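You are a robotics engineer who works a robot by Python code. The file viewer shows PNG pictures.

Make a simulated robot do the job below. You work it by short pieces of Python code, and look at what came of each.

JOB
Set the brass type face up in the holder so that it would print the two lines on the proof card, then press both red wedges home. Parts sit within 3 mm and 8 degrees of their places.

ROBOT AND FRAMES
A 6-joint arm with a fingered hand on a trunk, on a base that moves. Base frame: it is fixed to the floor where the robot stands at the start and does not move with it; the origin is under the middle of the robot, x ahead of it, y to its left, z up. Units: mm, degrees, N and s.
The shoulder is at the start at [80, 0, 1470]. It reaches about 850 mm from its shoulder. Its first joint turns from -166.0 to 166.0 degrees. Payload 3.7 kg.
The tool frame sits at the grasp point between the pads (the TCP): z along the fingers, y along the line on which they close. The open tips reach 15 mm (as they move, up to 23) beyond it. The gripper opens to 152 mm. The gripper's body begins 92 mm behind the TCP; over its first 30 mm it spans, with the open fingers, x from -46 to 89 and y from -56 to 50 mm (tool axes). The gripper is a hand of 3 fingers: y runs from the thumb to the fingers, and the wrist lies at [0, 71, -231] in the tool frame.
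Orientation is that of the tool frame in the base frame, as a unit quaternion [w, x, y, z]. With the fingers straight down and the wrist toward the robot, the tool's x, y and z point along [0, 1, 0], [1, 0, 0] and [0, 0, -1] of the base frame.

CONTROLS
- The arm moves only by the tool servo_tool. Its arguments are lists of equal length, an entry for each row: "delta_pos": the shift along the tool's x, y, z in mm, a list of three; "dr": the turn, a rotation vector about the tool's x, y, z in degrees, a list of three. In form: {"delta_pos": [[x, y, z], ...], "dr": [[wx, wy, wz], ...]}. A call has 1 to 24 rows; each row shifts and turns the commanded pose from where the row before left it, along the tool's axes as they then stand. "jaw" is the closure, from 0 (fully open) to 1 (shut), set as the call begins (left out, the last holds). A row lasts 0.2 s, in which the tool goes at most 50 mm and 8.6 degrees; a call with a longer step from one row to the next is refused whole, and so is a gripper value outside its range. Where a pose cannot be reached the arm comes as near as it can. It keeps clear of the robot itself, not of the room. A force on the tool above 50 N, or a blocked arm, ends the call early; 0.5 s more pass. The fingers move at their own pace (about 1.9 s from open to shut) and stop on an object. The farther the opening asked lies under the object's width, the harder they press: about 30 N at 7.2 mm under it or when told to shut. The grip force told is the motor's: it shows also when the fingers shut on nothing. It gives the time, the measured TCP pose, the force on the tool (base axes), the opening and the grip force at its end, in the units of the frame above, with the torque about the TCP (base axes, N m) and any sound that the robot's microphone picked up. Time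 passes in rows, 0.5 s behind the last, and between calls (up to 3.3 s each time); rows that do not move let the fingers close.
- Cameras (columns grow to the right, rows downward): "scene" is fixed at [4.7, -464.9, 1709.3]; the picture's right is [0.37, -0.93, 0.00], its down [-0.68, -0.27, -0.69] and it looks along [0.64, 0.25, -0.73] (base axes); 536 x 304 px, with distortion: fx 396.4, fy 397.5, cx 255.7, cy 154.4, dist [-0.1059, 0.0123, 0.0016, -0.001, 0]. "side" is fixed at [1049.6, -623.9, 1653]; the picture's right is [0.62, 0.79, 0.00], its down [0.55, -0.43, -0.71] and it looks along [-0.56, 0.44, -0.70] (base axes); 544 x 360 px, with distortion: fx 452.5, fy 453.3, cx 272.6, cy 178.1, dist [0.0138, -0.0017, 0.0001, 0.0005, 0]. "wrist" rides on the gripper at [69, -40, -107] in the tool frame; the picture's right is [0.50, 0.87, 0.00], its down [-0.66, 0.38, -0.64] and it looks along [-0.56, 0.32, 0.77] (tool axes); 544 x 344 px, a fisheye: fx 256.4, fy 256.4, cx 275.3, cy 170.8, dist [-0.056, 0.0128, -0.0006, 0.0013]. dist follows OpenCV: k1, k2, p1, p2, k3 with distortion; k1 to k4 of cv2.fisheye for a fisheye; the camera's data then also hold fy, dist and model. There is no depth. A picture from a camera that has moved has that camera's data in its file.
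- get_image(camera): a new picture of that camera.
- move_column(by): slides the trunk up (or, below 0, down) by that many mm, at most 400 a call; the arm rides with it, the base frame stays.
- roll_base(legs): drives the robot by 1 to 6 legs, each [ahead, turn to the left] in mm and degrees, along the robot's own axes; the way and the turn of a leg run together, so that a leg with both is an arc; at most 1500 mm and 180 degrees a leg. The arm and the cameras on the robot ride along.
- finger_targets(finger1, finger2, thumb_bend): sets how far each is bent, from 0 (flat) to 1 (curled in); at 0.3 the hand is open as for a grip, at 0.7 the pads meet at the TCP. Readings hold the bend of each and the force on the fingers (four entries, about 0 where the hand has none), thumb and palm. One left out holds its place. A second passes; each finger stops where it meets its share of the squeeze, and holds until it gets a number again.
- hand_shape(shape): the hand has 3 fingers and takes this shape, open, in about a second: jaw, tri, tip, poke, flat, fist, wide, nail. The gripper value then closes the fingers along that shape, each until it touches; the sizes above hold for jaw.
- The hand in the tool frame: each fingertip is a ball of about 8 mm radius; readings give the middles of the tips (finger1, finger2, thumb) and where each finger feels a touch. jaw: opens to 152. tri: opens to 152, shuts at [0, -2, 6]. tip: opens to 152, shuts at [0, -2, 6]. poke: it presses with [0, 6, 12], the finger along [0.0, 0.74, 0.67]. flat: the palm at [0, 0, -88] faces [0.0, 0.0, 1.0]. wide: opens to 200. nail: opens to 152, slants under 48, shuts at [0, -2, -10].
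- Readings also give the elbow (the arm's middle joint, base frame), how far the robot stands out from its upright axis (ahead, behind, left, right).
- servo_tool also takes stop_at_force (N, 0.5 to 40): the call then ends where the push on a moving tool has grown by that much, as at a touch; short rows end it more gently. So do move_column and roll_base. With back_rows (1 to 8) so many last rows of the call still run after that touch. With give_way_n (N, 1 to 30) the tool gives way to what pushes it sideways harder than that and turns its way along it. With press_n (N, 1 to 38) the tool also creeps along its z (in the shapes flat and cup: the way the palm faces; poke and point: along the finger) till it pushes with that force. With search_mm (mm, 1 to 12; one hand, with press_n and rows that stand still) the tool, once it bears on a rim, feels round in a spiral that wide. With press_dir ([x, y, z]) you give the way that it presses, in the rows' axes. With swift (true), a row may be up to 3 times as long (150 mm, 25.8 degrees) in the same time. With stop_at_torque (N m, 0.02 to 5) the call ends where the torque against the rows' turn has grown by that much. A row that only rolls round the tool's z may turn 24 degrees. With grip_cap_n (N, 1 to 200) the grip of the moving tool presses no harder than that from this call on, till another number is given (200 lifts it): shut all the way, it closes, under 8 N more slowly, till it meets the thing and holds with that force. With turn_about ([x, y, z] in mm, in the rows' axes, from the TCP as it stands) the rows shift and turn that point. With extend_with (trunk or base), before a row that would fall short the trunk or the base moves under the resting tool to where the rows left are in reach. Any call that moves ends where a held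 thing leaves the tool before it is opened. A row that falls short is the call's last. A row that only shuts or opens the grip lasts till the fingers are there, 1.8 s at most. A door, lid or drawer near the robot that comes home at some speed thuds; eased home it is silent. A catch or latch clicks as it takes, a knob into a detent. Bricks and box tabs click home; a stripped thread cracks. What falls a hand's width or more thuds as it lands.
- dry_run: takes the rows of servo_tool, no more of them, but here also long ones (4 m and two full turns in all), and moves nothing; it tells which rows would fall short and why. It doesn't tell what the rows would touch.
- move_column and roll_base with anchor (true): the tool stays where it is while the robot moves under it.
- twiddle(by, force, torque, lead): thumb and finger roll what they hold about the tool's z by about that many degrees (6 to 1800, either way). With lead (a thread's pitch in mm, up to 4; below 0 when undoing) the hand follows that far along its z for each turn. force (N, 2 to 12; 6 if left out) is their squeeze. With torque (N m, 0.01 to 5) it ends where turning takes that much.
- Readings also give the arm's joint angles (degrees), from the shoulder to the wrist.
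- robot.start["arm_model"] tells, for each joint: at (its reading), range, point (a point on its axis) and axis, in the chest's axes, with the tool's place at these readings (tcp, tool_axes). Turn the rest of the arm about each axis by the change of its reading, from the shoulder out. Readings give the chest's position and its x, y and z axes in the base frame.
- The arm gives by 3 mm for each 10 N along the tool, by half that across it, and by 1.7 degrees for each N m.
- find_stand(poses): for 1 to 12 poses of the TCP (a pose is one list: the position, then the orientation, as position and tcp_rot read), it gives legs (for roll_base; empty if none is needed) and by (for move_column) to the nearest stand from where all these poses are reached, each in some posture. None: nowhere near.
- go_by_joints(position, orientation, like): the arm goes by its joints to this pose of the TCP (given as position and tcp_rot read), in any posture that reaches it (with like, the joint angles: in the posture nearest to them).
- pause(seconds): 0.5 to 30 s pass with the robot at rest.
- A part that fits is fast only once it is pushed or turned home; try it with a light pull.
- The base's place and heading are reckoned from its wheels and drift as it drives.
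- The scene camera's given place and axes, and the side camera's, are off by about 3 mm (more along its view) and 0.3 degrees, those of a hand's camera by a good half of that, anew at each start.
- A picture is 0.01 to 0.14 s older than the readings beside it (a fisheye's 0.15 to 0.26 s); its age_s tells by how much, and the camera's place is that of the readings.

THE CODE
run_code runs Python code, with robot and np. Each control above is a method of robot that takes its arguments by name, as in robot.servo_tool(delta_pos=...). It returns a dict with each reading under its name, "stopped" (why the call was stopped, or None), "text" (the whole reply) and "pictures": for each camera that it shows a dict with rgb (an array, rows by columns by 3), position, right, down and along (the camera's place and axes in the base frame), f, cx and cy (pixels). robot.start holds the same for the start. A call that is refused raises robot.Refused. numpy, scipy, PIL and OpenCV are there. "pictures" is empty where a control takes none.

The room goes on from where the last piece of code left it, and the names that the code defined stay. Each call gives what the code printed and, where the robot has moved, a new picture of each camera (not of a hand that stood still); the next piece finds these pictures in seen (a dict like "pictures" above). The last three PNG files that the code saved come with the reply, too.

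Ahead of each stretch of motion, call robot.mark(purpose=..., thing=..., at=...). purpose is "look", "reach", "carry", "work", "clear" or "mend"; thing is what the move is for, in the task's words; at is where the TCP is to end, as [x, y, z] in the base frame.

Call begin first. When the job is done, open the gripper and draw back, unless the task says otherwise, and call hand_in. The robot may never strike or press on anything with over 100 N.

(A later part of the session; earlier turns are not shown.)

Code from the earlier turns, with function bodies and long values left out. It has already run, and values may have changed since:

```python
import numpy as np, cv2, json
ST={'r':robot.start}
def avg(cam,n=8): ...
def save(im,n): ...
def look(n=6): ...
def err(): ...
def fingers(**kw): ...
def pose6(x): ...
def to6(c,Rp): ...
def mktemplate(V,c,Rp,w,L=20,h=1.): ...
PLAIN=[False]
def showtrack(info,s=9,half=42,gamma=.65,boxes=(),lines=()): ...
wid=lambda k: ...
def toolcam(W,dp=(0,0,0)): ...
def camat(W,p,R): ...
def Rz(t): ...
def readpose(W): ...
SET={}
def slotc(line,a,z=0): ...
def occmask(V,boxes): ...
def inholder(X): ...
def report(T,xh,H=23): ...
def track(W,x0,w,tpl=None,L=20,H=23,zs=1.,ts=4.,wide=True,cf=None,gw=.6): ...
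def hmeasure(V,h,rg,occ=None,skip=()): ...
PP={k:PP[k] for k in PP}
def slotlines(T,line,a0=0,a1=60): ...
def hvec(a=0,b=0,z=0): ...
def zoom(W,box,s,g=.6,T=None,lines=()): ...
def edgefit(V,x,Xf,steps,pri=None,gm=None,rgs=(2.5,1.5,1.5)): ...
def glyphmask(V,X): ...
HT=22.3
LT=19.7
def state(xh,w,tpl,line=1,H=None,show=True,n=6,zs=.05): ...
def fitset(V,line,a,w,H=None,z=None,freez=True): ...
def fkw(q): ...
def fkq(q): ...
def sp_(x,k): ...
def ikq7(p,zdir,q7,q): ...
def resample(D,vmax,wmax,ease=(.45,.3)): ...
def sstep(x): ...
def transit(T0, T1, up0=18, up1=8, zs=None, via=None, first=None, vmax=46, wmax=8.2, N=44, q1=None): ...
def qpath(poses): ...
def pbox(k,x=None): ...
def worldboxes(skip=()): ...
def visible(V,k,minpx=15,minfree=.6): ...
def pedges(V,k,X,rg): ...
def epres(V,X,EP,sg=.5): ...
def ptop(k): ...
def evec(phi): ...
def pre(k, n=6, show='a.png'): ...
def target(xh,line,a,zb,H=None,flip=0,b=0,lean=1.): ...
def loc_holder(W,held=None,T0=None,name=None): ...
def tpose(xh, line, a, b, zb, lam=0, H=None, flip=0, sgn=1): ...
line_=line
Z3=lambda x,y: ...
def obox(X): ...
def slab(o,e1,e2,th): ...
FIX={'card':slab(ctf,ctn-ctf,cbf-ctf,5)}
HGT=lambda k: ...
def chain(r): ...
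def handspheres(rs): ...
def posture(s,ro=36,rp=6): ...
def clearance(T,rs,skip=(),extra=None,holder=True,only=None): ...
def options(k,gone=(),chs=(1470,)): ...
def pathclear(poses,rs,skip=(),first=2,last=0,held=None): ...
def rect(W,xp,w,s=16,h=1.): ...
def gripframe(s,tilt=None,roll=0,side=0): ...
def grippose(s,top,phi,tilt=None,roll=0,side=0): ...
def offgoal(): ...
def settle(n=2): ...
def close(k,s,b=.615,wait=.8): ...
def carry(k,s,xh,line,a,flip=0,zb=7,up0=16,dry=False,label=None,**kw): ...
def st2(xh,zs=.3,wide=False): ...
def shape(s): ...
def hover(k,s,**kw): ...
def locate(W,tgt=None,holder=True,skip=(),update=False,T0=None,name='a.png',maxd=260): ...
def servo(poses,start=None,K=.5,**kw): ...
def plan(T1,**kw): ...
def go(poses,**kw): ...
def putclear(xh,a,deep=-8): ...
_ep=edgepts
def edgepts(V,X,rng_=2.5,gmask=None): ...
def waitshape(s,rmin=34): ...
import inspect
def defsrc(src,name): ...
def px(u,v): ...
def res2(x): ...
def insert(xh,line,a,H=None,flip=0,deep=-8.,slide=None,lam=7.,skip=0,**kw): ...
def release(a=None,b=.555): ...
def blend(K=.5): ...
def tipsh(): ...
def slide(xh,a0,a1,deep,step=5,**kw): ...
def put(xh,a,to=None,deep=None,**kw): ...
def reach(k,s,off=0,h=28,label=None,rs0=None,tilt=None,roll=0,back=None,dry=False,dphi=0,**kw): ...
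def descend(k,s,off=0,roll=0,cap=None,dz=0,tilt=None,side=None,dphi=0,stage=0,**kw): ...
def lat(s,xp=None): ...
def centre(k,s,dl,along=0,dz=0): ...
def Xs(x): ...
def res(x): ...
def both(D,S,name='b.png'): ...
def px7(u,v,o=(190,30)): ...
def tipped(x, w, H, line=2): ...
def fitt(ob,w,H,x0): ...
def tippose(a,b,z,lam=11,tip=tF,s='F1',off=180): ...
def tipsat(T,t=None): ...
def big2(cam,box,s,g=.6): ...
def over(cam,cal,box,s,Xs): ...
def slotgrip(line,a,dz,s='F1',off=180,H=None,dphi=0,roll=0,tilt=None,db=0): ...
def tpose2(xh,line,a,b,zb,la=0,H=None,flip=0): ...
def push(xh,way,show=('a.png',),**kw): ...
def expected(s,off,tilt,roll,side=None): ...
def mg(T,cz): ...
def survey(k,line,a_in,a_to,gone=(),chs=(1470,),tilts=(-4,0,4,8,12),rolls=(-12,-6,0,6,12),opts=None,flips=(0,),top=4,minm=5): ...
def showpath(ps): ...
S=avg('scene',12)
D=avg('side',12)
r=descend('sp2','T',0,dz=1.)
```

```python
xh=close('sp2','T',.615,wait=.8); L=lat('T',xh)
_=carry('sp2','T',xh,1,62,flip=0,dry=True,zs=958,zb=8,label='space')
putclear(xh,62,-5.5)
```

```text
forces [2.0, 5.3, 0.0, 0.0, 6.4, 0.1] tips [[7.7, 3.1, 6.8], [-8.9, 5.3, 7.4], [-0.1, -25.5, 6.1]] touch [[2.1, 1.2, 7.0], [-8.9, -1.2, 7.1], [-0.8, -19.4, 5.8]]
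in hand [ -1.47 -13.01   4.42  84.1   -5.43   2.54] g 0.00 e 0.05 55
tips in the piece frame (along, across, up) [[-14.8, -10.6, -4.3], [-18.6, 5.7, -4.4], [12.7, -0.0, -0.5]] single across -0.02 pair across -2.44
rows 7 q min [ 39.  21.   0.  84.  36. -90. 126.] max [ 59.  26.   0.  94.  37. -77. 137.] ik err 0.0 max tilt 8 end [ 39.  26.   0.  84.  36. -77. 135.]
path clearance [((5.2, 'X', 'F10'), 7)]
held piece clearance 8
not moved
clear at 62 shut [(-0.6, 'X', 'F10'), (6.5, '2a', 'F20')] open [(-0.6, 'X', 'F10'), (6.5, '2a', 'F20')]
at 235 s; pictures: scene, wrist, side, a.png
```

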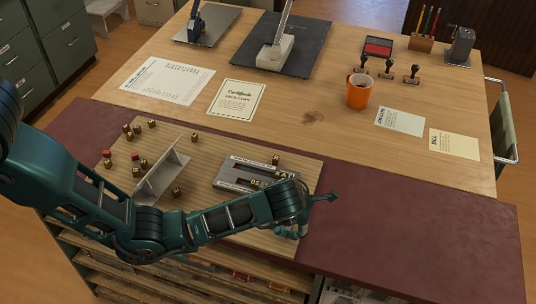

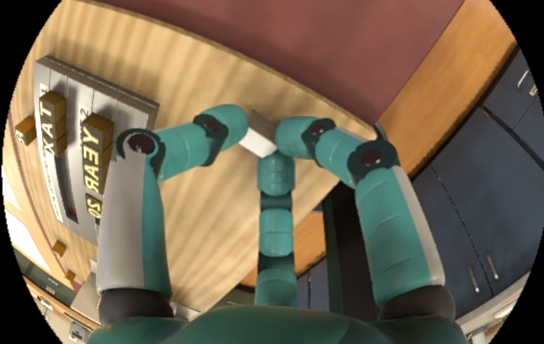

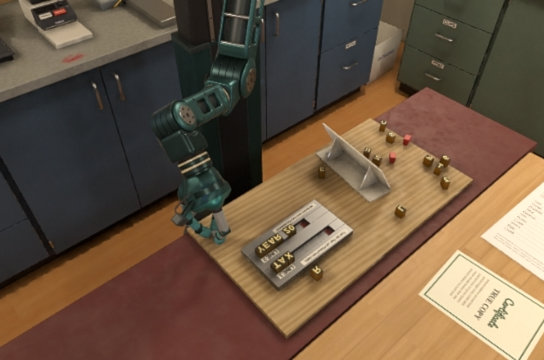

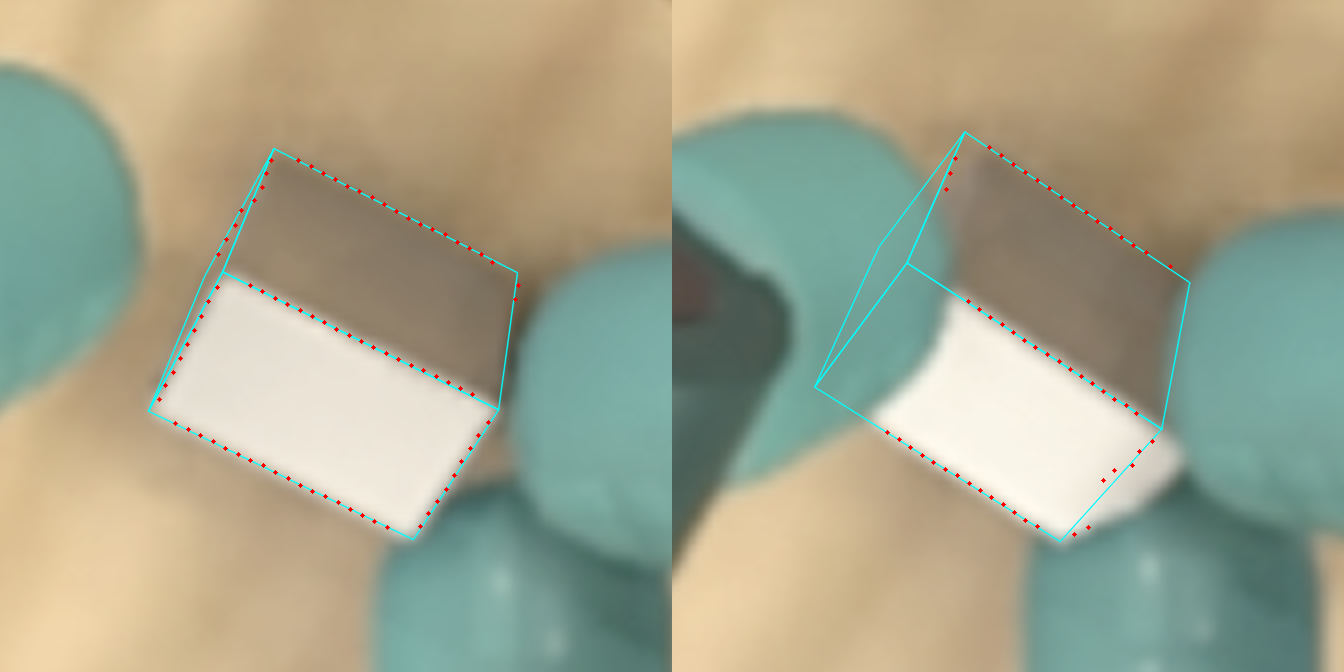

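```python
W=look(10)
for g in ([0,2.2,0,0,0,0],[0,2.5,0,0,-6,0],[0,2.5,0,0,6,0]):
    x,inf=track(W,xh+np.array(g),11.8,None,zs=.4,H=19.4,L=LT,ts=8); print(x,'e %.2f'%inf['e'],inf['n']); 
x,inf=track(W,xh+np.array([0,2.2,0,0,0,0]),11.8,None,zs=.4,H=19.4,L=LT,ts=8); L=lat('T',x)
save(np.hstack([showtrack(inf,s=10,half=36),showtrack(dict(V=inf['V'],X=inf['X'].mean(0)+(inf['X']-inf['X'].mean(0))*.01,U=np.zeros((0,2))),s=10,half=36,gamma=.9)]),'a.png')
```

```text
[ -1.91 -10.43   4.47  81.83  -1.99   3.01] e 0.04 56
[ -1.87 -10.58   4.45  82.96  -3.76   2.8 ] e 0.04 55
[ -1.92 -10.41   4.48  82.16  -2.55   2.94] e 0.05 60
tips in the piece frame (along, across, up) [[-12.0, -11.3, -3.3], [-16.5, 4.9, -3.1], [15.2, 0.4, -1.2]] single across 0.43 pair across -3.21
at 235 s; pictures: a.png
```

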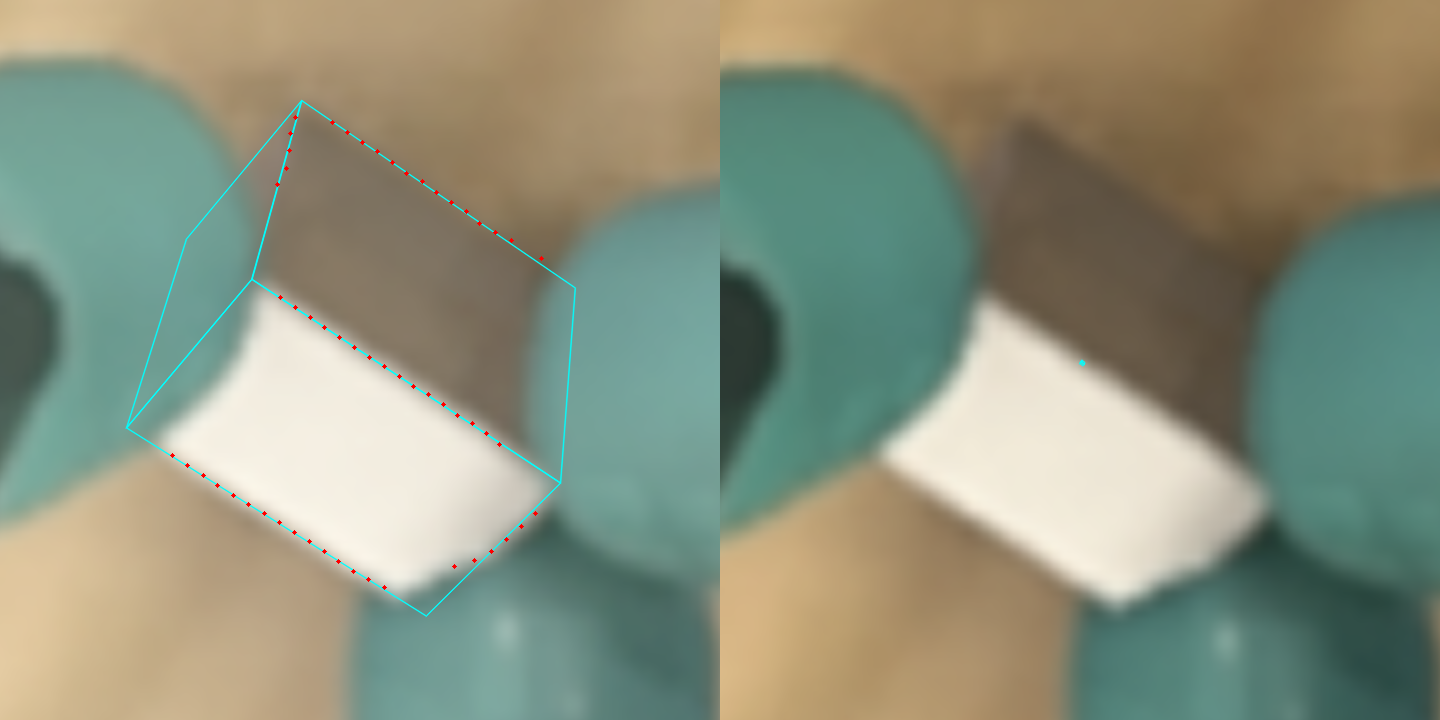

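```python
xh=x.copy(); xh_g=xh.copy()
xh=carry('sp2','T',xh,1,69,flip=0,zs=960,zb=8,label='space')
putclear(xh,69,-5.5); tipsh(); L=lat('T',xh)
```

```text
rows 7 q min [ 37.  21.   0.  82.  34. -90. 126.] max [ 59.  28.   0.  94.  37. -80. 137.] ik err 0.0 max tilt 5 end [ 37.  28.   0.  82.  34. -80. 135.]
path clearance [((9.4, 'X', 'F10'), 7)]
held piece clearance 8
forces [1.5, 4.8, 0.1, 0.0, 5.6, 0.1] tips [[7.7, 3.1, 6.8], [-9.6, 5.9, 8.6], [-0.1, -25.5, 6.1]] None
loc 270 med px 0.15 shift [-0.99  0.3  -0.29  0.12  0.12  0.  ]
tool [ 641.52 -245.24  939.08] yaw -169.06 off cmd [-3.33  0.7  -0.89] [0.08 0.13 0.07]
in hand [ -1.83 -10.68   4.44  80.91  -2.1    1.65] e 0.09 far foot [70.17  7.24  7.48] near foot [ 70.46 -12.44   6.77]
top a,b,z [69.84 -3.3  26.51] bottom [70.32 -2.6   7.13] heading -0.8 lean a -1.4 b -2.1
clear at 69 shut [(1.1, 'X', 'F10'), (8.9, '2a', 'F20')] open [(1.1, 'X', 'F10'), (8.9, '2a', 'F20')]
tips [[58.6, -15.3, 22.7], [75.4, -20.5, 21.5], [70.3, 11.7, 25.9]]
tips in the piece frame (along, across, up) [[-12.0, -11.5, -3.1], [-17.5, 5.2, -4.5], [15.0, 0.7, -1.2]] single across 0.68 pair across -3.15
at 237 s; pictures: scene, wrist, side, a.png
```

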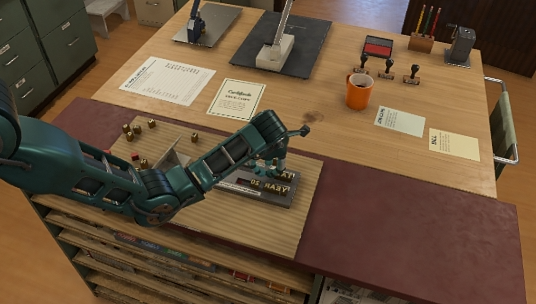

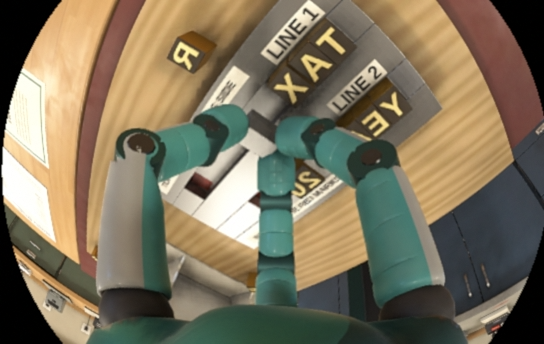

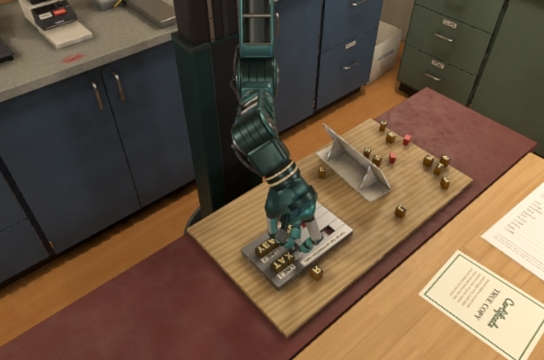

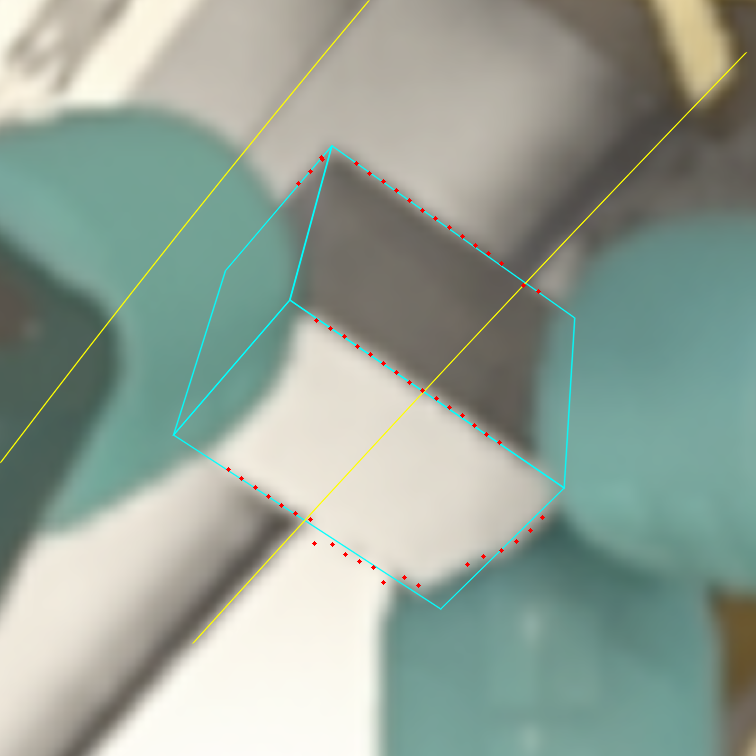

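```python
def blend(K=.5):
    (pc,Rc),(p,R)=ST['cmd'],ST['T']; return line_(pc,Rc,p,R,[.55])[0]
xh0=xh.copy()
xh=put(xh0,70,deep=-5.6)
```

```text
deep -5.6
F [-3.1, 0.3, 0.7] [2.0, 4.1, 0.0, 0.0, 2.5, 0.0] None
loc 289 med px 0.16 shift [-0.53 -0.26  0.33  0.15 -0.04  0.03]
tool [ 645.43 -244.83  925.19] yaw -168.19 off cmd [ 0.64  0.14 -1.64] [-0.11  0.22 -0.  ]
in hand [ -1.54 -11.     4.45  78.68  -1.21   3.68] e 0.10 far foot [68.82 10.97 -7.11] near foot [69.6  -8.72 -7.47]
top a,b,z [69.87  0.79 12.1 ] bottom [69.21  1.12 -7.29] heading -2.2 lean a 2.0 b -1.0
tips [[58.5, -13.9, 10.3], [75.3, -17.1, 7.6], [70.6, 15.8, 11.4]]
at 240 s; pictures: scene, wrist, side, a.png
```

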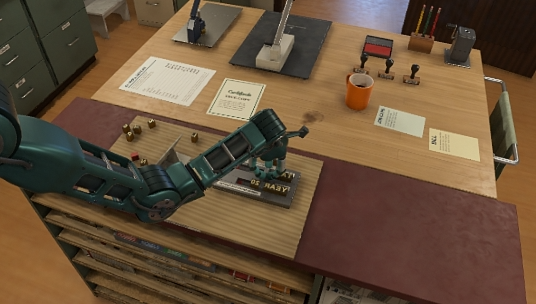

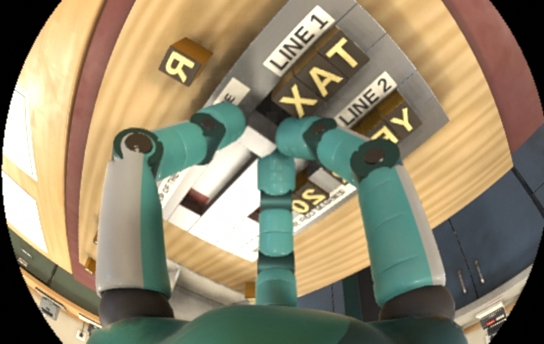

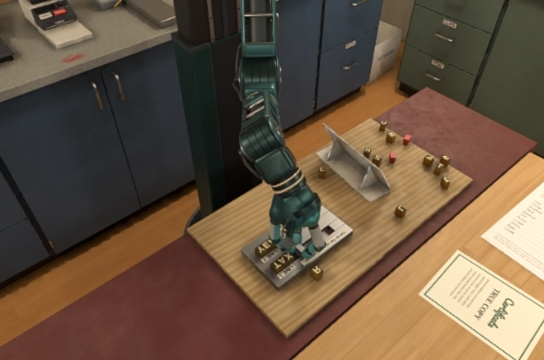

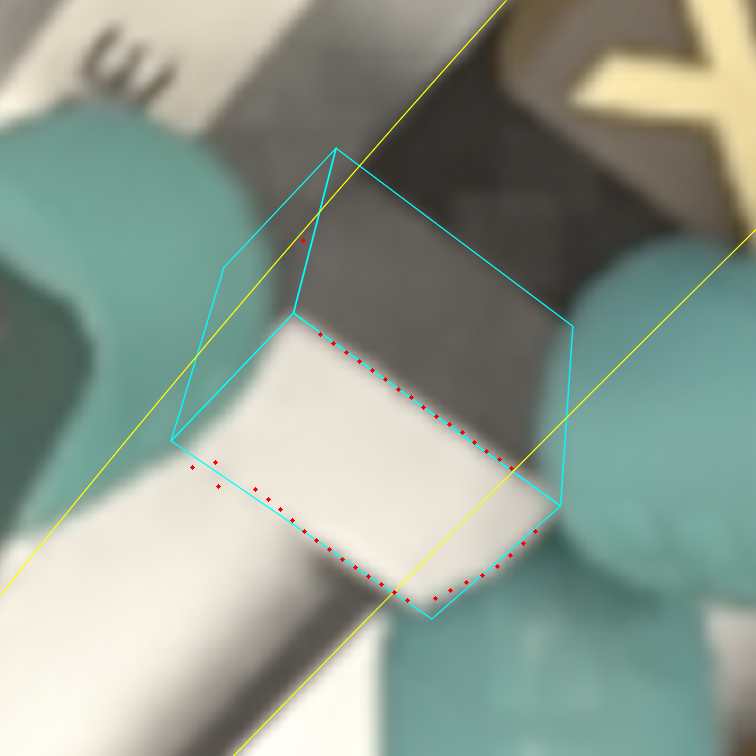

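```python
robot.mark(purpose='clear',thing='space',at=(ST['T'][0]+[0,0,16]).round(1).tolist()); Tk=ST['T']
r=fingers(thumb_bend=.555,finger1=.665,finger2=.665); print(r['finger forces'],r['fingertips']); ST['s']=None; SET['sp2']=(1,69.5); ST['T']=Tk
print(inholder(FIX['holder']).round(1)); print(inholder(pbox('Ra')).round(1))
for s,off in (('T',0),('F1',180)):
  for tilt in ((-10,-6,-2,4) if s=='T' else (4,10,16)):
    for dz in (0,1,2,3):
        T=grippose(s,ptop('Ra')+[0,0,dz],PP['Ra'][2]+off,tilt,0,0); tp=np.array([[7.3,4.2,6.5],[-7.3,4.2,6.5],[0,-27.5,7.5]]) if s=='T' else np.array([[25.5,14.2,8],[-7.3,4.2,6.5],[0,-8.5,6.3]])
        X=T[0]+tp@T[1].T; print(s,tilt,dz,'tips below top',(ptop('Ra')[2]-X[:,2]).round(1),clearance(T,posture(s,36,7),('Ra',))[:1],mg(T,1395))
```

```text
[1.7, 0.6, 0.0, 0.0, 0.0, 0.0] [[13.2, 7.1, 6.1], [-12.1, 7.3, 8.3], [-0.2, -35.8, 6.1]]
[[192.  34.   0.]
 [-18.  34.   0.]
 [-18. -82.   0.]
 [192. -82.   0.]
 [192.  34. -15.]
 [-18.  34. -15.]
 [-18. -82. -15.]
 [192. -82. -15.]]
[[ 68.8  66.1   6.6]
 [ 53.6  66.8   6.6]
 [ 52.7  47.1   6.6]
 [ 68.   46.4   6.6]
 [ 68.8  66.1 -15.7]
 [ 53.6  66.8 -15.7]
 [ 52.7  47.1 -15.7]
 [ 68.   46.4 -15.7]]
T -10 0 tips below top [0.8 0.8 7.3] [(-2.4, 'holder', 'F20')] (26, 143)
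T -10 1 tips below top [-0.2 -0.2  6.3] [(-1.5, 'holder', 'F20')] (26, 143)
T -10 2 tips below top [-1.2 -1.2  5.3] [(-0.7, 'holder', 'F20')] (27, 143)
T -10 3 tips below top [-2.2 -2.2  4.3] [(0.3, 'holder', 'F20')] (27, 143)
T -6 0 tips below top [2.1 2.1 6.4] [(-3.4, 'holder', 'F20')] (29, 142)
T -6 1 tips below top [1.1 1.1 5.4] [(-2.6, 'holder', 'F20')] (29, 142)
T -6 2 tips below top [0.1 0.1 4.4] [(-1.8, 'holder', 'F20')] (29, 142)
T -6 3 tips below top [-0.9 -0.9  3.4] [(-0.9, 'holder', 'F20')] (29, 142)
T -2 0 tips below top [3.4 3.4 5.5] [(-4.2, 'holder', 'F20')] (30, 141)
T -2 1 tips below top [2.4 2.4 4.5] [(-3.5, 'holder', 'F20')] (30, 141)
T -2 2 tips below top [1.4 1.4 3.5] [(-2.7, 'holder', 'F20')] (30, 141)
T -2 3 tips below top [0.4 0.4 2.5] [(-1.9, 'holder', 'F20')] (30, 141)
T 4 0 tips below top [5.3 5.3 4. ] [(-4.7, 'holder', 'F20')] (33, 138)
T 4 1 tips below top [4.3 4.3 3. ] [(-4.3, 'holder', 'F20')] (33, 138)
T 4 2 tips below top [3.3 3.3 2. ] [(-3.8, 'holder', 'F20')] (32, 139)
T 4 3 tips below top [2.3 2.3 1. ] [(-3.1, 'holder', 'F20')] (32, 139)
F1 4 0 tips below top [4.4 5.3 5.1] [(-5.0, 'holder', 'F10')] (22, -140)
F1 4 1 tips below top [3.4 4.3 4.1] [(-4.0, 'holder', 'F10')] (22, -140)
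F1 4 2 tips below top [2.4 3.3 3.1] [(-3.0, 'holder', 'F10')] (22, -140)
F1 4 3 tips below top [1.4 2.3 2.1] [(-2.0, 'holder', 'F10')] (23, -140)
F1 10 0 tips below top [2.8 7.1 6.9] [(-2.5, 'holder', 'F10')] (-2, -134)
F1 10 1 tips below top [1.8 6.1 5.9] [(-1.5, 'holder', 'F10')] (-1, -135)
F1 10 2 tips below top [0.8 5.1 4.9] [(-0.5, 'holder', 'F10')] (0, -135)
F1 10 3 tips below top [-0.2  4.1  3.9] [(0.5, 'holder', 'F10')] (0, -135)
F1 16 0 tips below top [1.1 8.9 8.7] [(-0.1, 'holder', 'F10')] (-99, -127)
F1 16 1 tips below top [0.1 7.9 7.7] [(0.9, 'holder', 'F10')] (-99, -127)
F1 16 2 tips below top [-0.9  6.9  6.7] [(1.9, 'holder', 'F10')] (-99, -127)
F1 16 3 tips below top [-1.9  5.9  5.7] [(2.9, 'holder', 'F10')] (-99, -127)
at 241 s; pictures: scene, wrist, side
```

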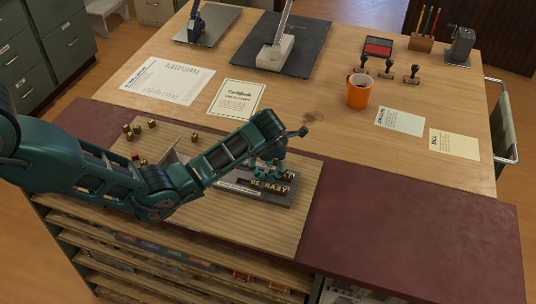

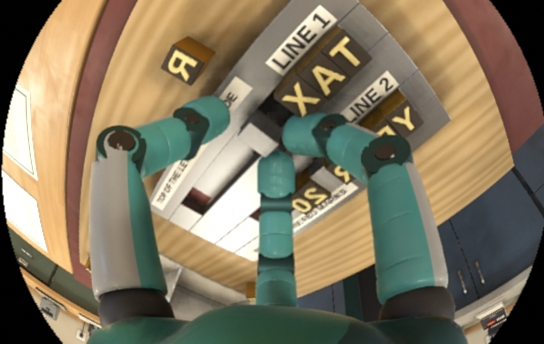

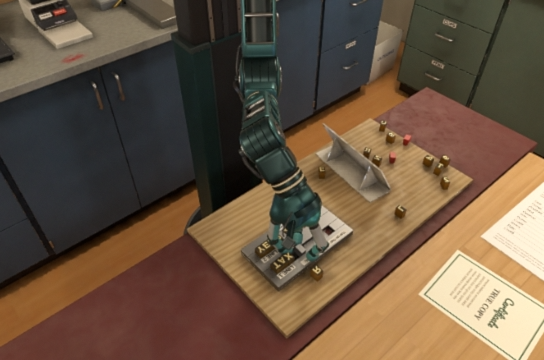

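```python
e=evec(PP['Ra'][2])
for sh in (-2,0,2,4,5,6,7,8):
    for dz in np.arange(0,12,.25):
        T=grippose('T',ptop('Ra')+e*sh+[0,0,dz],PP['Ra'][2],4,0,1)
        if clearance(T,posture('T',36,7),('Ra',),only=('holder',))[0][0]>=0: break
    print(sh,dz,'pair centre above top %.1f'%(dz-5.3))
ps=reach('Ra','T',0,h=30,rs0={'T':36,'F1':15,'F2':15},back=hvec(1.,0,0),zs=950)
hover('Ra','T'); waitshape('T')
```

```text
-2 7.75 pair centre above top 2.5
0 7.0 pair centre above top 1.7
2 5.5 pair centre above top 0.2
4 2.75 pair centre above top -2.5
5 1.5 pair centre above top -3.8
6 0.0 pair centre above top -5.3
7 0.0 pair centre above top -5.3
8 0.0 pair centre above top -5.3
rows 4 q min [ 32.  28.   0.  72.  26. -81. 135.] max [ 36.  35.   0.  81.  31. -71. 142.] ik err 0.0 max tilt 4 end [ 32.  34.   0.  72.  27. -71. 142.]
path clearance [((18.8, 'Ra', 'F20'), 5)]
t 243.0 pos [701.4, -249.7, 945.4] yaw -174.8 z [ 0.07  0.01 -1.  ] F [-0.1, 0.0, -0.2] w 31.8 ff 0.0 stop None
   q [32.1, 34.7, 0.0, 71.1, 26.6, -70.3, 141.8] tips [[14.1, 7.8, 5.9], [-14.1, 7.7, 6.4], [0.1, -36.9, 6.3]] bend [0.66, 0.66, 0.55] [0.0, 0.0, 0.1, 0.1, 0.0, 0.0]
tips [[7.8, 3.4, 6.5], [-8.0, 4.1, 6.0], [0.1, -36.9, 6.3]]
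shift [-0.72  1.14  0.05  0.09 -0.04 -0.  ] holder pts 237
   Ra [ 712.34 -247.62    4.91] moved [ 0.1 -0.3 -0.4] n 56 e 0.17
tool [ 699.7  -248.29  945.13] yaw -174.83 off cmd [ 1.58  0.37 -2.04] [ 0.28 -0.12 -0.11]
tips [[7.8, 3.4, 6.5], [-8.0, 4.1, 6.0], [0.1, -36.9, 6.3]]
at 245 s; pictures: scene, wrist, side, a.png
```

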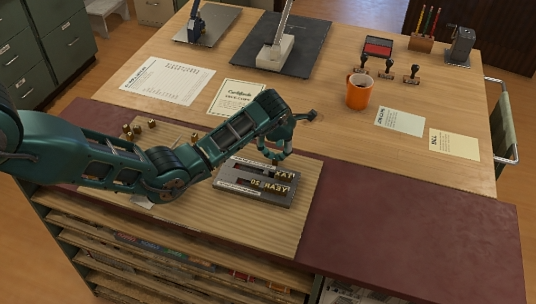

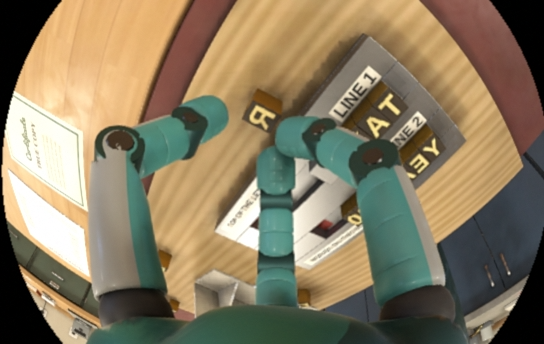

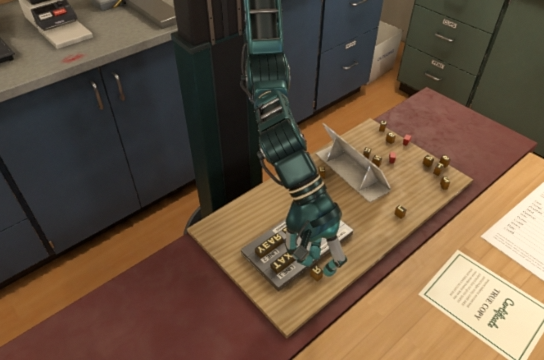

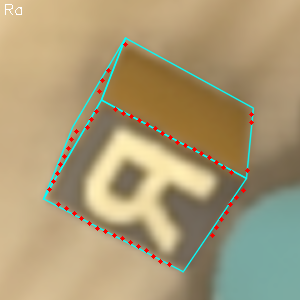

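```python
th=PP['Ra'][2]; e=evec(th); top=ptop('Ra').copy()
G_=lambda sh,dz: grippose('T',top+e*sh+[0,0,dz],th,4,0,2.1)
ps=line_(*ST['T'],*G_(-.5,16),[.5,1])+[G_(sh,dz) for sh,dz in ((-.3,10.5),(.3,7.8),(2.2,6.4),(4.2,4.3),(6,2.2),(7.5,.7),(7.5,.4),(7.5,.4))]
r=servo(ps,stop_at_force=5,grip_cap_n=7); print(r['stopped'],r['force'],r['finger forces'])
ST['goal']=ps[-1]; ST['e']=e; PP['Ra'][:2]=list((top+e*5.5)[:2])
W=look(6); T=loc_holder(W); ST['T']=T; err()
V=camat(W,*T); PLAIN[0]=False
for it in range(2): x,inf=edgefit(V,PP['Ra'][:3],lambda x:pbox('Ra',x),[.1,.1,.5],gm=glyphmask(V,pbox('Ra'))); PP['Ra']=list(x)
print(x,inf['e']); p,R=T; xp=to6(R.T@(np.r_[x[:2],ptop('Ra')[2]]-p),R.T@Rz(x[2])); print('in tool',xp)
ST['tpl']=mktemplate(toolcam(W),*pose6(xp),wid('Ra')); ST['xp']=xp; ST['preim']=showtrack(inf,s=8); save(ST['preim'],'a.png'); L=lat('T')
```

```text
None [-0.4, -0.1, 0.2] [0.0, 0.0, 0.0, 0.1, 0.0, 0.0]
loc 247 med px 0.13 shift [-1.35 -0.42 -0.17  0.17 -0.07  0.04]
tool [ 705.13 -246.87  918.16] yaw -175.28 off cmd [-0.45 -0.35  0.59] [-0.19 -0.24 -0.21]
[ 718.26 -246.65    2.94] 0.09466094124978933
in tool [  0.85 -12.89   3.47  88.23  -4.23  -0.21]
tips in the piece frame (along, across, up) [[-15.8, -7.5, -4.2], [-17.0, 8.3, -3.8], [24.1, 1.5, -1.1]] single across 1.49 pair across 0.44
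at 247 s; pictures: scene, wrist, side, a.png
```

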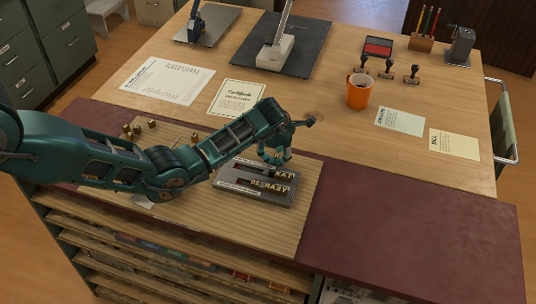

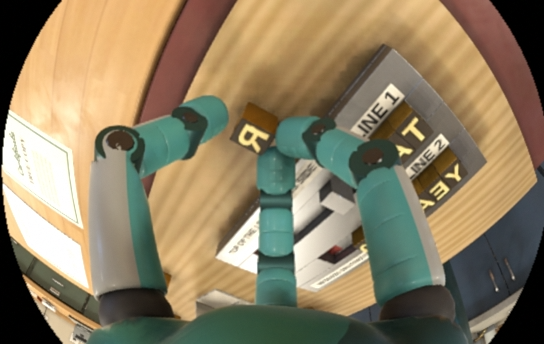

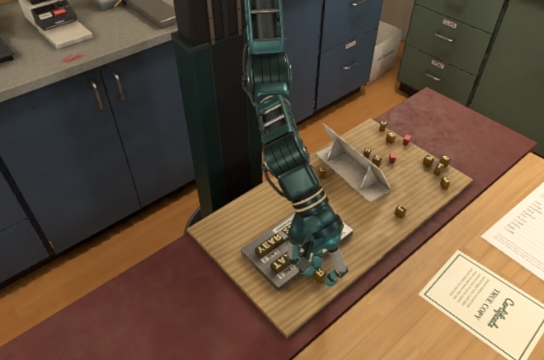

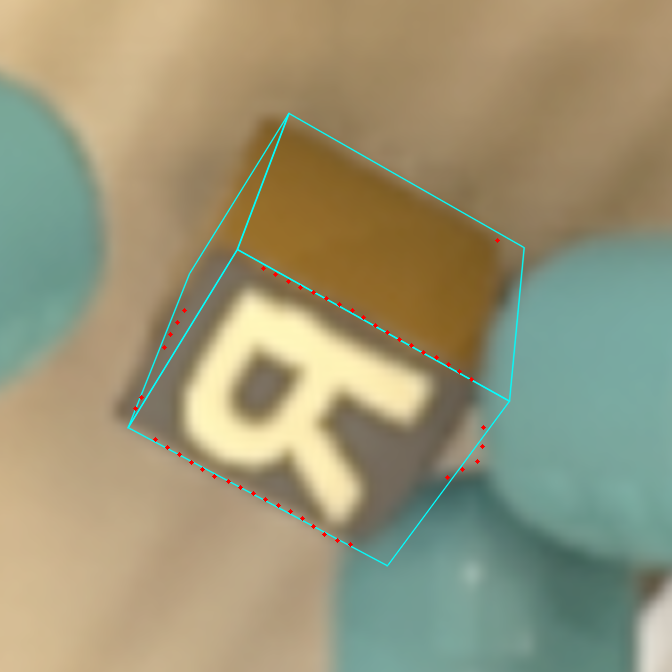

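```python
PP['Ra'][0]+=2.
for it in range(2): x,inf=edgefit(V,PP['Ra'][:3],lambda x:pbox('Ra',x),[.1,.1,.5],gm=glyphmask(V,pbox('Ra'))); PP['Ra']=list(x)
print(x,inf['e'],inf['n']); p,R=T; xp=to6(R.T@(np.r_[x[:2],ptop('Ra')[2]]-p),R.T@Rz(x[2])); print('in tool',xp)
ST['tpl']=mktemplate(toolcam(W),*pose6(xp),wid('Ra')); ST['xp']=xp; ST['preim']=showtrack(inf,s=8); L=lat('T')
if abs(L[:2,1].mean()-1.7)<1.4:
    xh=close('Ra','T',.612,wait=1.); L=lat('T',xh)
    _=carry('Ra','T',xh,1,94,flip=0,dry=True,zs=950,zb=8)
    putclear(xh,94); putclear(xh,64)
else: save(ST['preim'],'a.png')
```

```text
[ 719.87 -246.59    2.86] 0.07927649401705457 62
in tool [  0.93 -14.49   3.59  88.15  -4.23  -0.21]
tips in the piece frame (along, across, up) [[-17.4, -7.5, -4.2], [-18.6, 8.3, -3.8], [22.5, 1.5, -1.1]] single across 1.55 pair across 0.43
forces [3.4, 3.8, 0.0, 0.0, 6.5, 0.0] tips [[8.1, 3.9, 6.8], [-8.1, 3.9, 6.1], [0.2, -28.0, 6.8]] touch [[5.6, -1.2, 6.8], [-7.4, -1.3, 6.2], [-0.1, -20.9, 6.4]]
in hand [  0.67 -12.85   3.66  88.    -2.76   0.06] g 0.06 e 0.06 30
tips in the piece frame (along, across, up) [[-16.3, -8.0, -3.9], [-16.9, 8.2, -3.2], [15.3, 1.0, -2.4]] single across 1.00 pair across 0.09
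rows 5 q min [ 31.  22.   0.  66.  26. -78. 140.] max [ 33.  35.   0.  93.  27. -65. 145.] ik err 0.0 max tilt 5 end [ 33.  22.   0.  92.  27. -77. 145.]
path clearance [((12.5, 'sp2', 'F10'), 5)]
held piece clearance 8
not moved
clear at 94 shut [(3.7, 'sp2', 'F10'), (8.7, '2a', 'F10')] open [(3.7, 'sp2', 'F10'), (8.7, '2a', 'F10')]
clear at 64 shut [(-2.3, 'sp2', 'F20'), (3.3, 'X', 'F10')] open [(-2.3, 'sp2', 'F20'), (3.3, 'X', 'F10')]
at 249 s; pictures: scene, wrist, side, a.png
```

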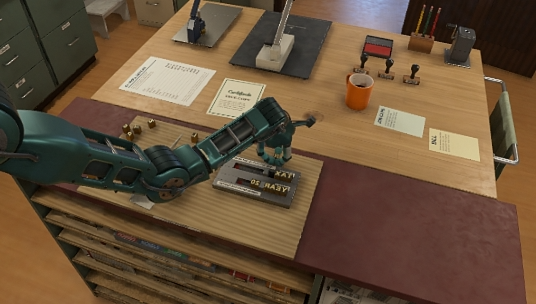

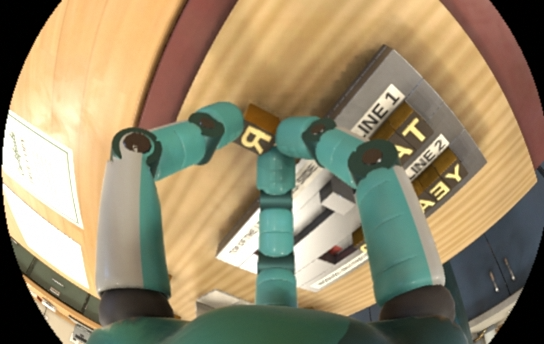

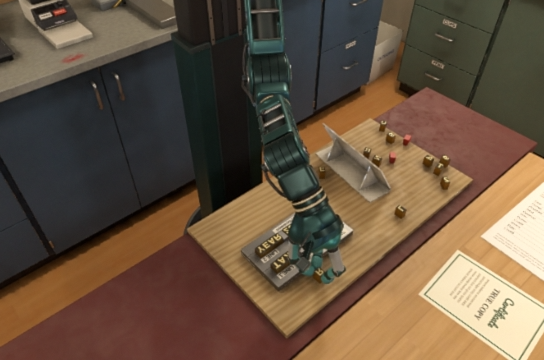

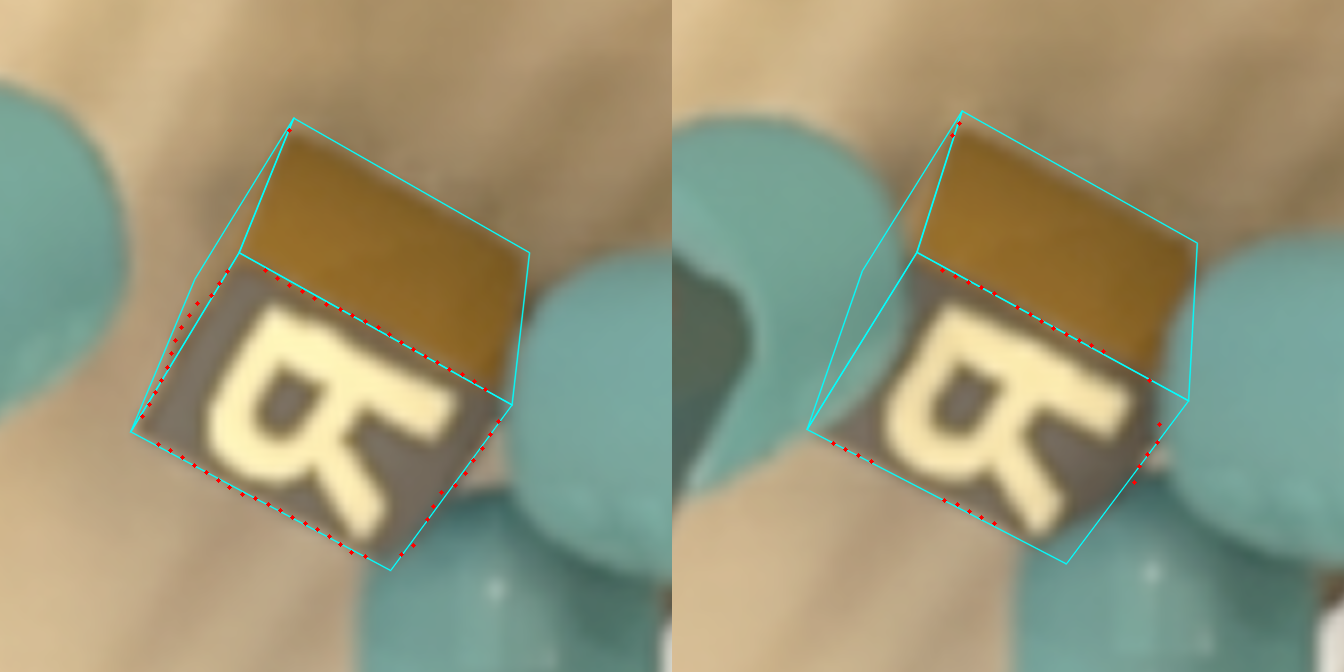

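```python
src=inspect.getsource(_ep).replace("a[1]<.66*a[0]","a[1]<.52*a[0]"); defsrc(src,'_ep')
xh,inf=track(look(8),xh,wid('Ra'),ST['tpl'],zs=.3,H=HT,L=LT); print(xh,inf['e'],inf['n']); xh_g=xh.copy()
xh=carry('Ra','T',xh,1,94,flip=0,zs=950,zb=8)
putclear(xh,94); tipsh(); L=lat('T',xh)
```

```text
[  0.45 -12.77   3.96  88.34  -3.12  -1.55] 0.09294988573232636 56
rows 5 q min [ 31.  21.   0.  66.  25. -77. 140.] max [ 32.  35.   0.  94.  27. -65. 146.] ik err 0.0 max tilt 6 end [ 32.  21.   0.  93.  25. -76. 145.]
path clearance [((12.7, 'sp2', 'F10'), 5)]
held piece clearance 8
forces [3.5, 3.8, 0.0, 0.1, 6.3, 0.1] tips [[8.1, 3.9, 6.8], [-8.1, 3.9, 6.1], [0.2, -28.0, 6.8]] None
loc 259 med px 0.20 shift [ 1.42 -0.36 -0.24  0.29 -0.03  0.1 ]
tool [ 640.63 -217.18  943.54] yaw -175.57 off cmd [0.05 0.15 1.54] [ 0.25 -0.02  0.  ]
in hand [  0.32 -12.68   4.37  88.02  -2.45  -2.48] e 0.14 far foot [94.69 10.7   9.69] near foot [94.79 -8.97  8.6 ]
top a,b,z [94.28 -0.37 31.4 ] bottom [94.74  0.87  9.14] heading -0.3 lean a -1.2 b -3.2
clear at 94 shut [(3.8, 'sp2', 'F10'), (9.6, '2a', 'F10')] open [(3.8, 'sp2', 'F10'), (9.6, '2a', 'F10')]
tips [[86.0, -16.4, 27.5], [102.2, -16.9, 27.8], [94.8, 15.1, 30.5]]
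tips in the piece frame (along, across, up) [[-16.2, -8.5, -2.8], [-16.8, 7.7, -2.8], [15.4, 0.6, -1.8]] single across 0.56 pair across -0.35
at 251 s; pictures: scene, wrist, side, a.png
```

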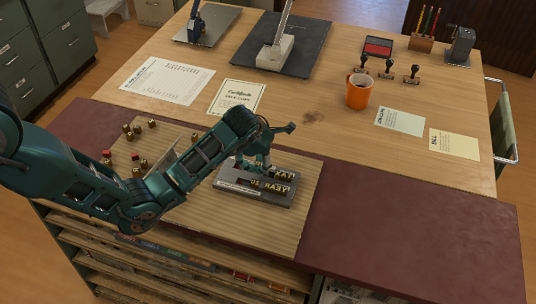

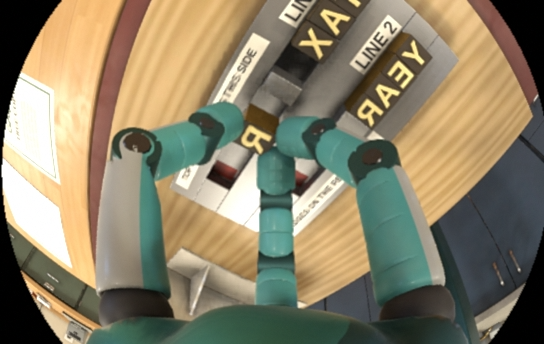

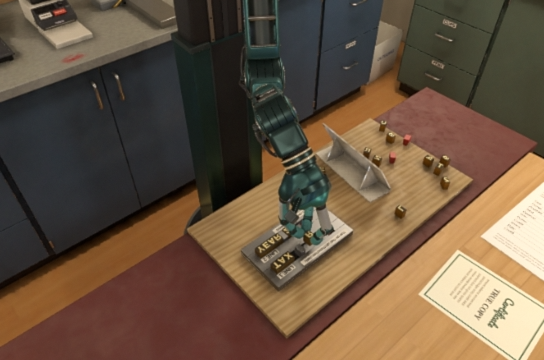

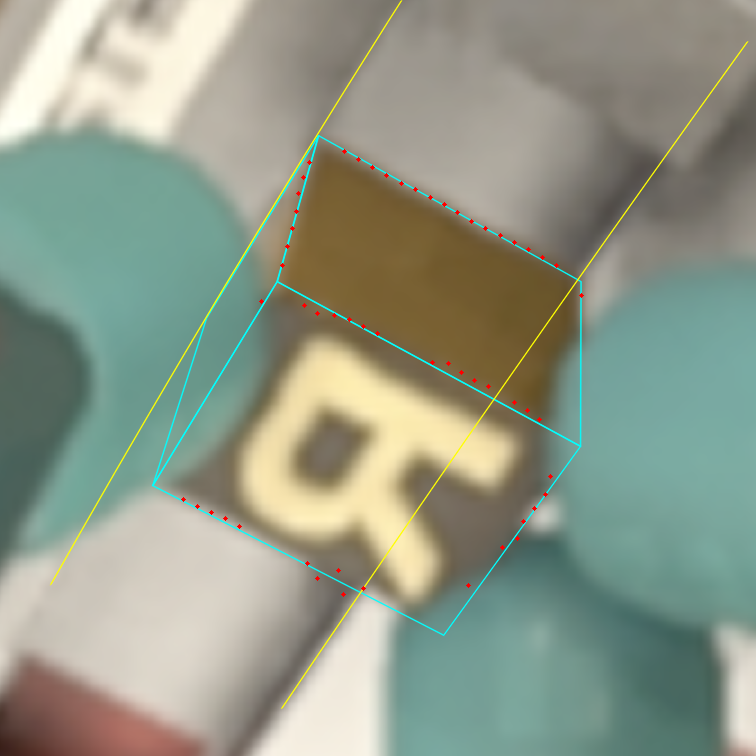

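```python
xh0=xh.copy(); xh=put(xh0,93,deep=-6.)
if np.linalg.norm(xh[:3]-xh0[:3])<2:
    xh=push(xh0,[(90,0,-5.9,3.5),(86.5,0,-5.8,7),(83,0,-5.8,7),(80,0,-5.8,7),(77,0,-5.8,7)])
    S=avg('scene',12); D=avg('side',12); both(D,S,'c.png')
```

```text
deep -6.0
F [0.7, -0.5, -1.1] [3.3, 3.4, 0.0, 0.1, 6.2, 0.0] None
loc 296 med px 0.21 shift [-0.22 -0.02 -0.32  0.22  0.06  0.04]
tool [ 640.17 -219.16  927.98] yaw -175.25 off cmd [-0.88 -0.73 -1.17] [ 0.05 -0.01 -0.03]
in hand [  0.12 -12.8    4.53  87.19  -0.7   -1.79] e 0.15 far foot [92.14  9.55 -7.  ] near foot [ 92.43 -10.14  -7.62]
top a,b,z [92.51 -0.99 14.97] bottom [92.29 -0.29 -7.31] heading -0.8 lean a 0.6 b -1.8
tips [[83.9, -17.3, 12.3], [98.9, -17.7, 12.7], [92.9, 14.3, 13.4]]
pushed F [-0.4, 0.0, -0.7] [3.6, 3.8, 0.1, 0.0, 5.9, 0.0] None
loc 302 med px 0.20 shift [-1.23 -0.06 -0.48  0.25  0.09 -0.02]
tool [ 641.79 -231.43  928.47] yaw -174.98 off cmd [-0.07 -0.21 -0.68] [ 0.14  0.24 -0.04]
in hand [  0.15 -12.74   4.4   87.17  -2.28  -3.7 ] e 0.14 far foot [77.36  9.76 -6.65] near foot [77.64 -9.94 -6.64]
top a,b,z [79.68 -0.04 15.55] bottom [77.5  -0.09 -6.64] heading -0.8 lean a 5.6 b 0.1
tips [[70.8, -16.3, 13.9], [85.8, -16.7, 12.5], [79.9, 15.3, 13.7]]
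at 255 s; pictures: scene, wrist, side, a.png, b.png, c.png
```

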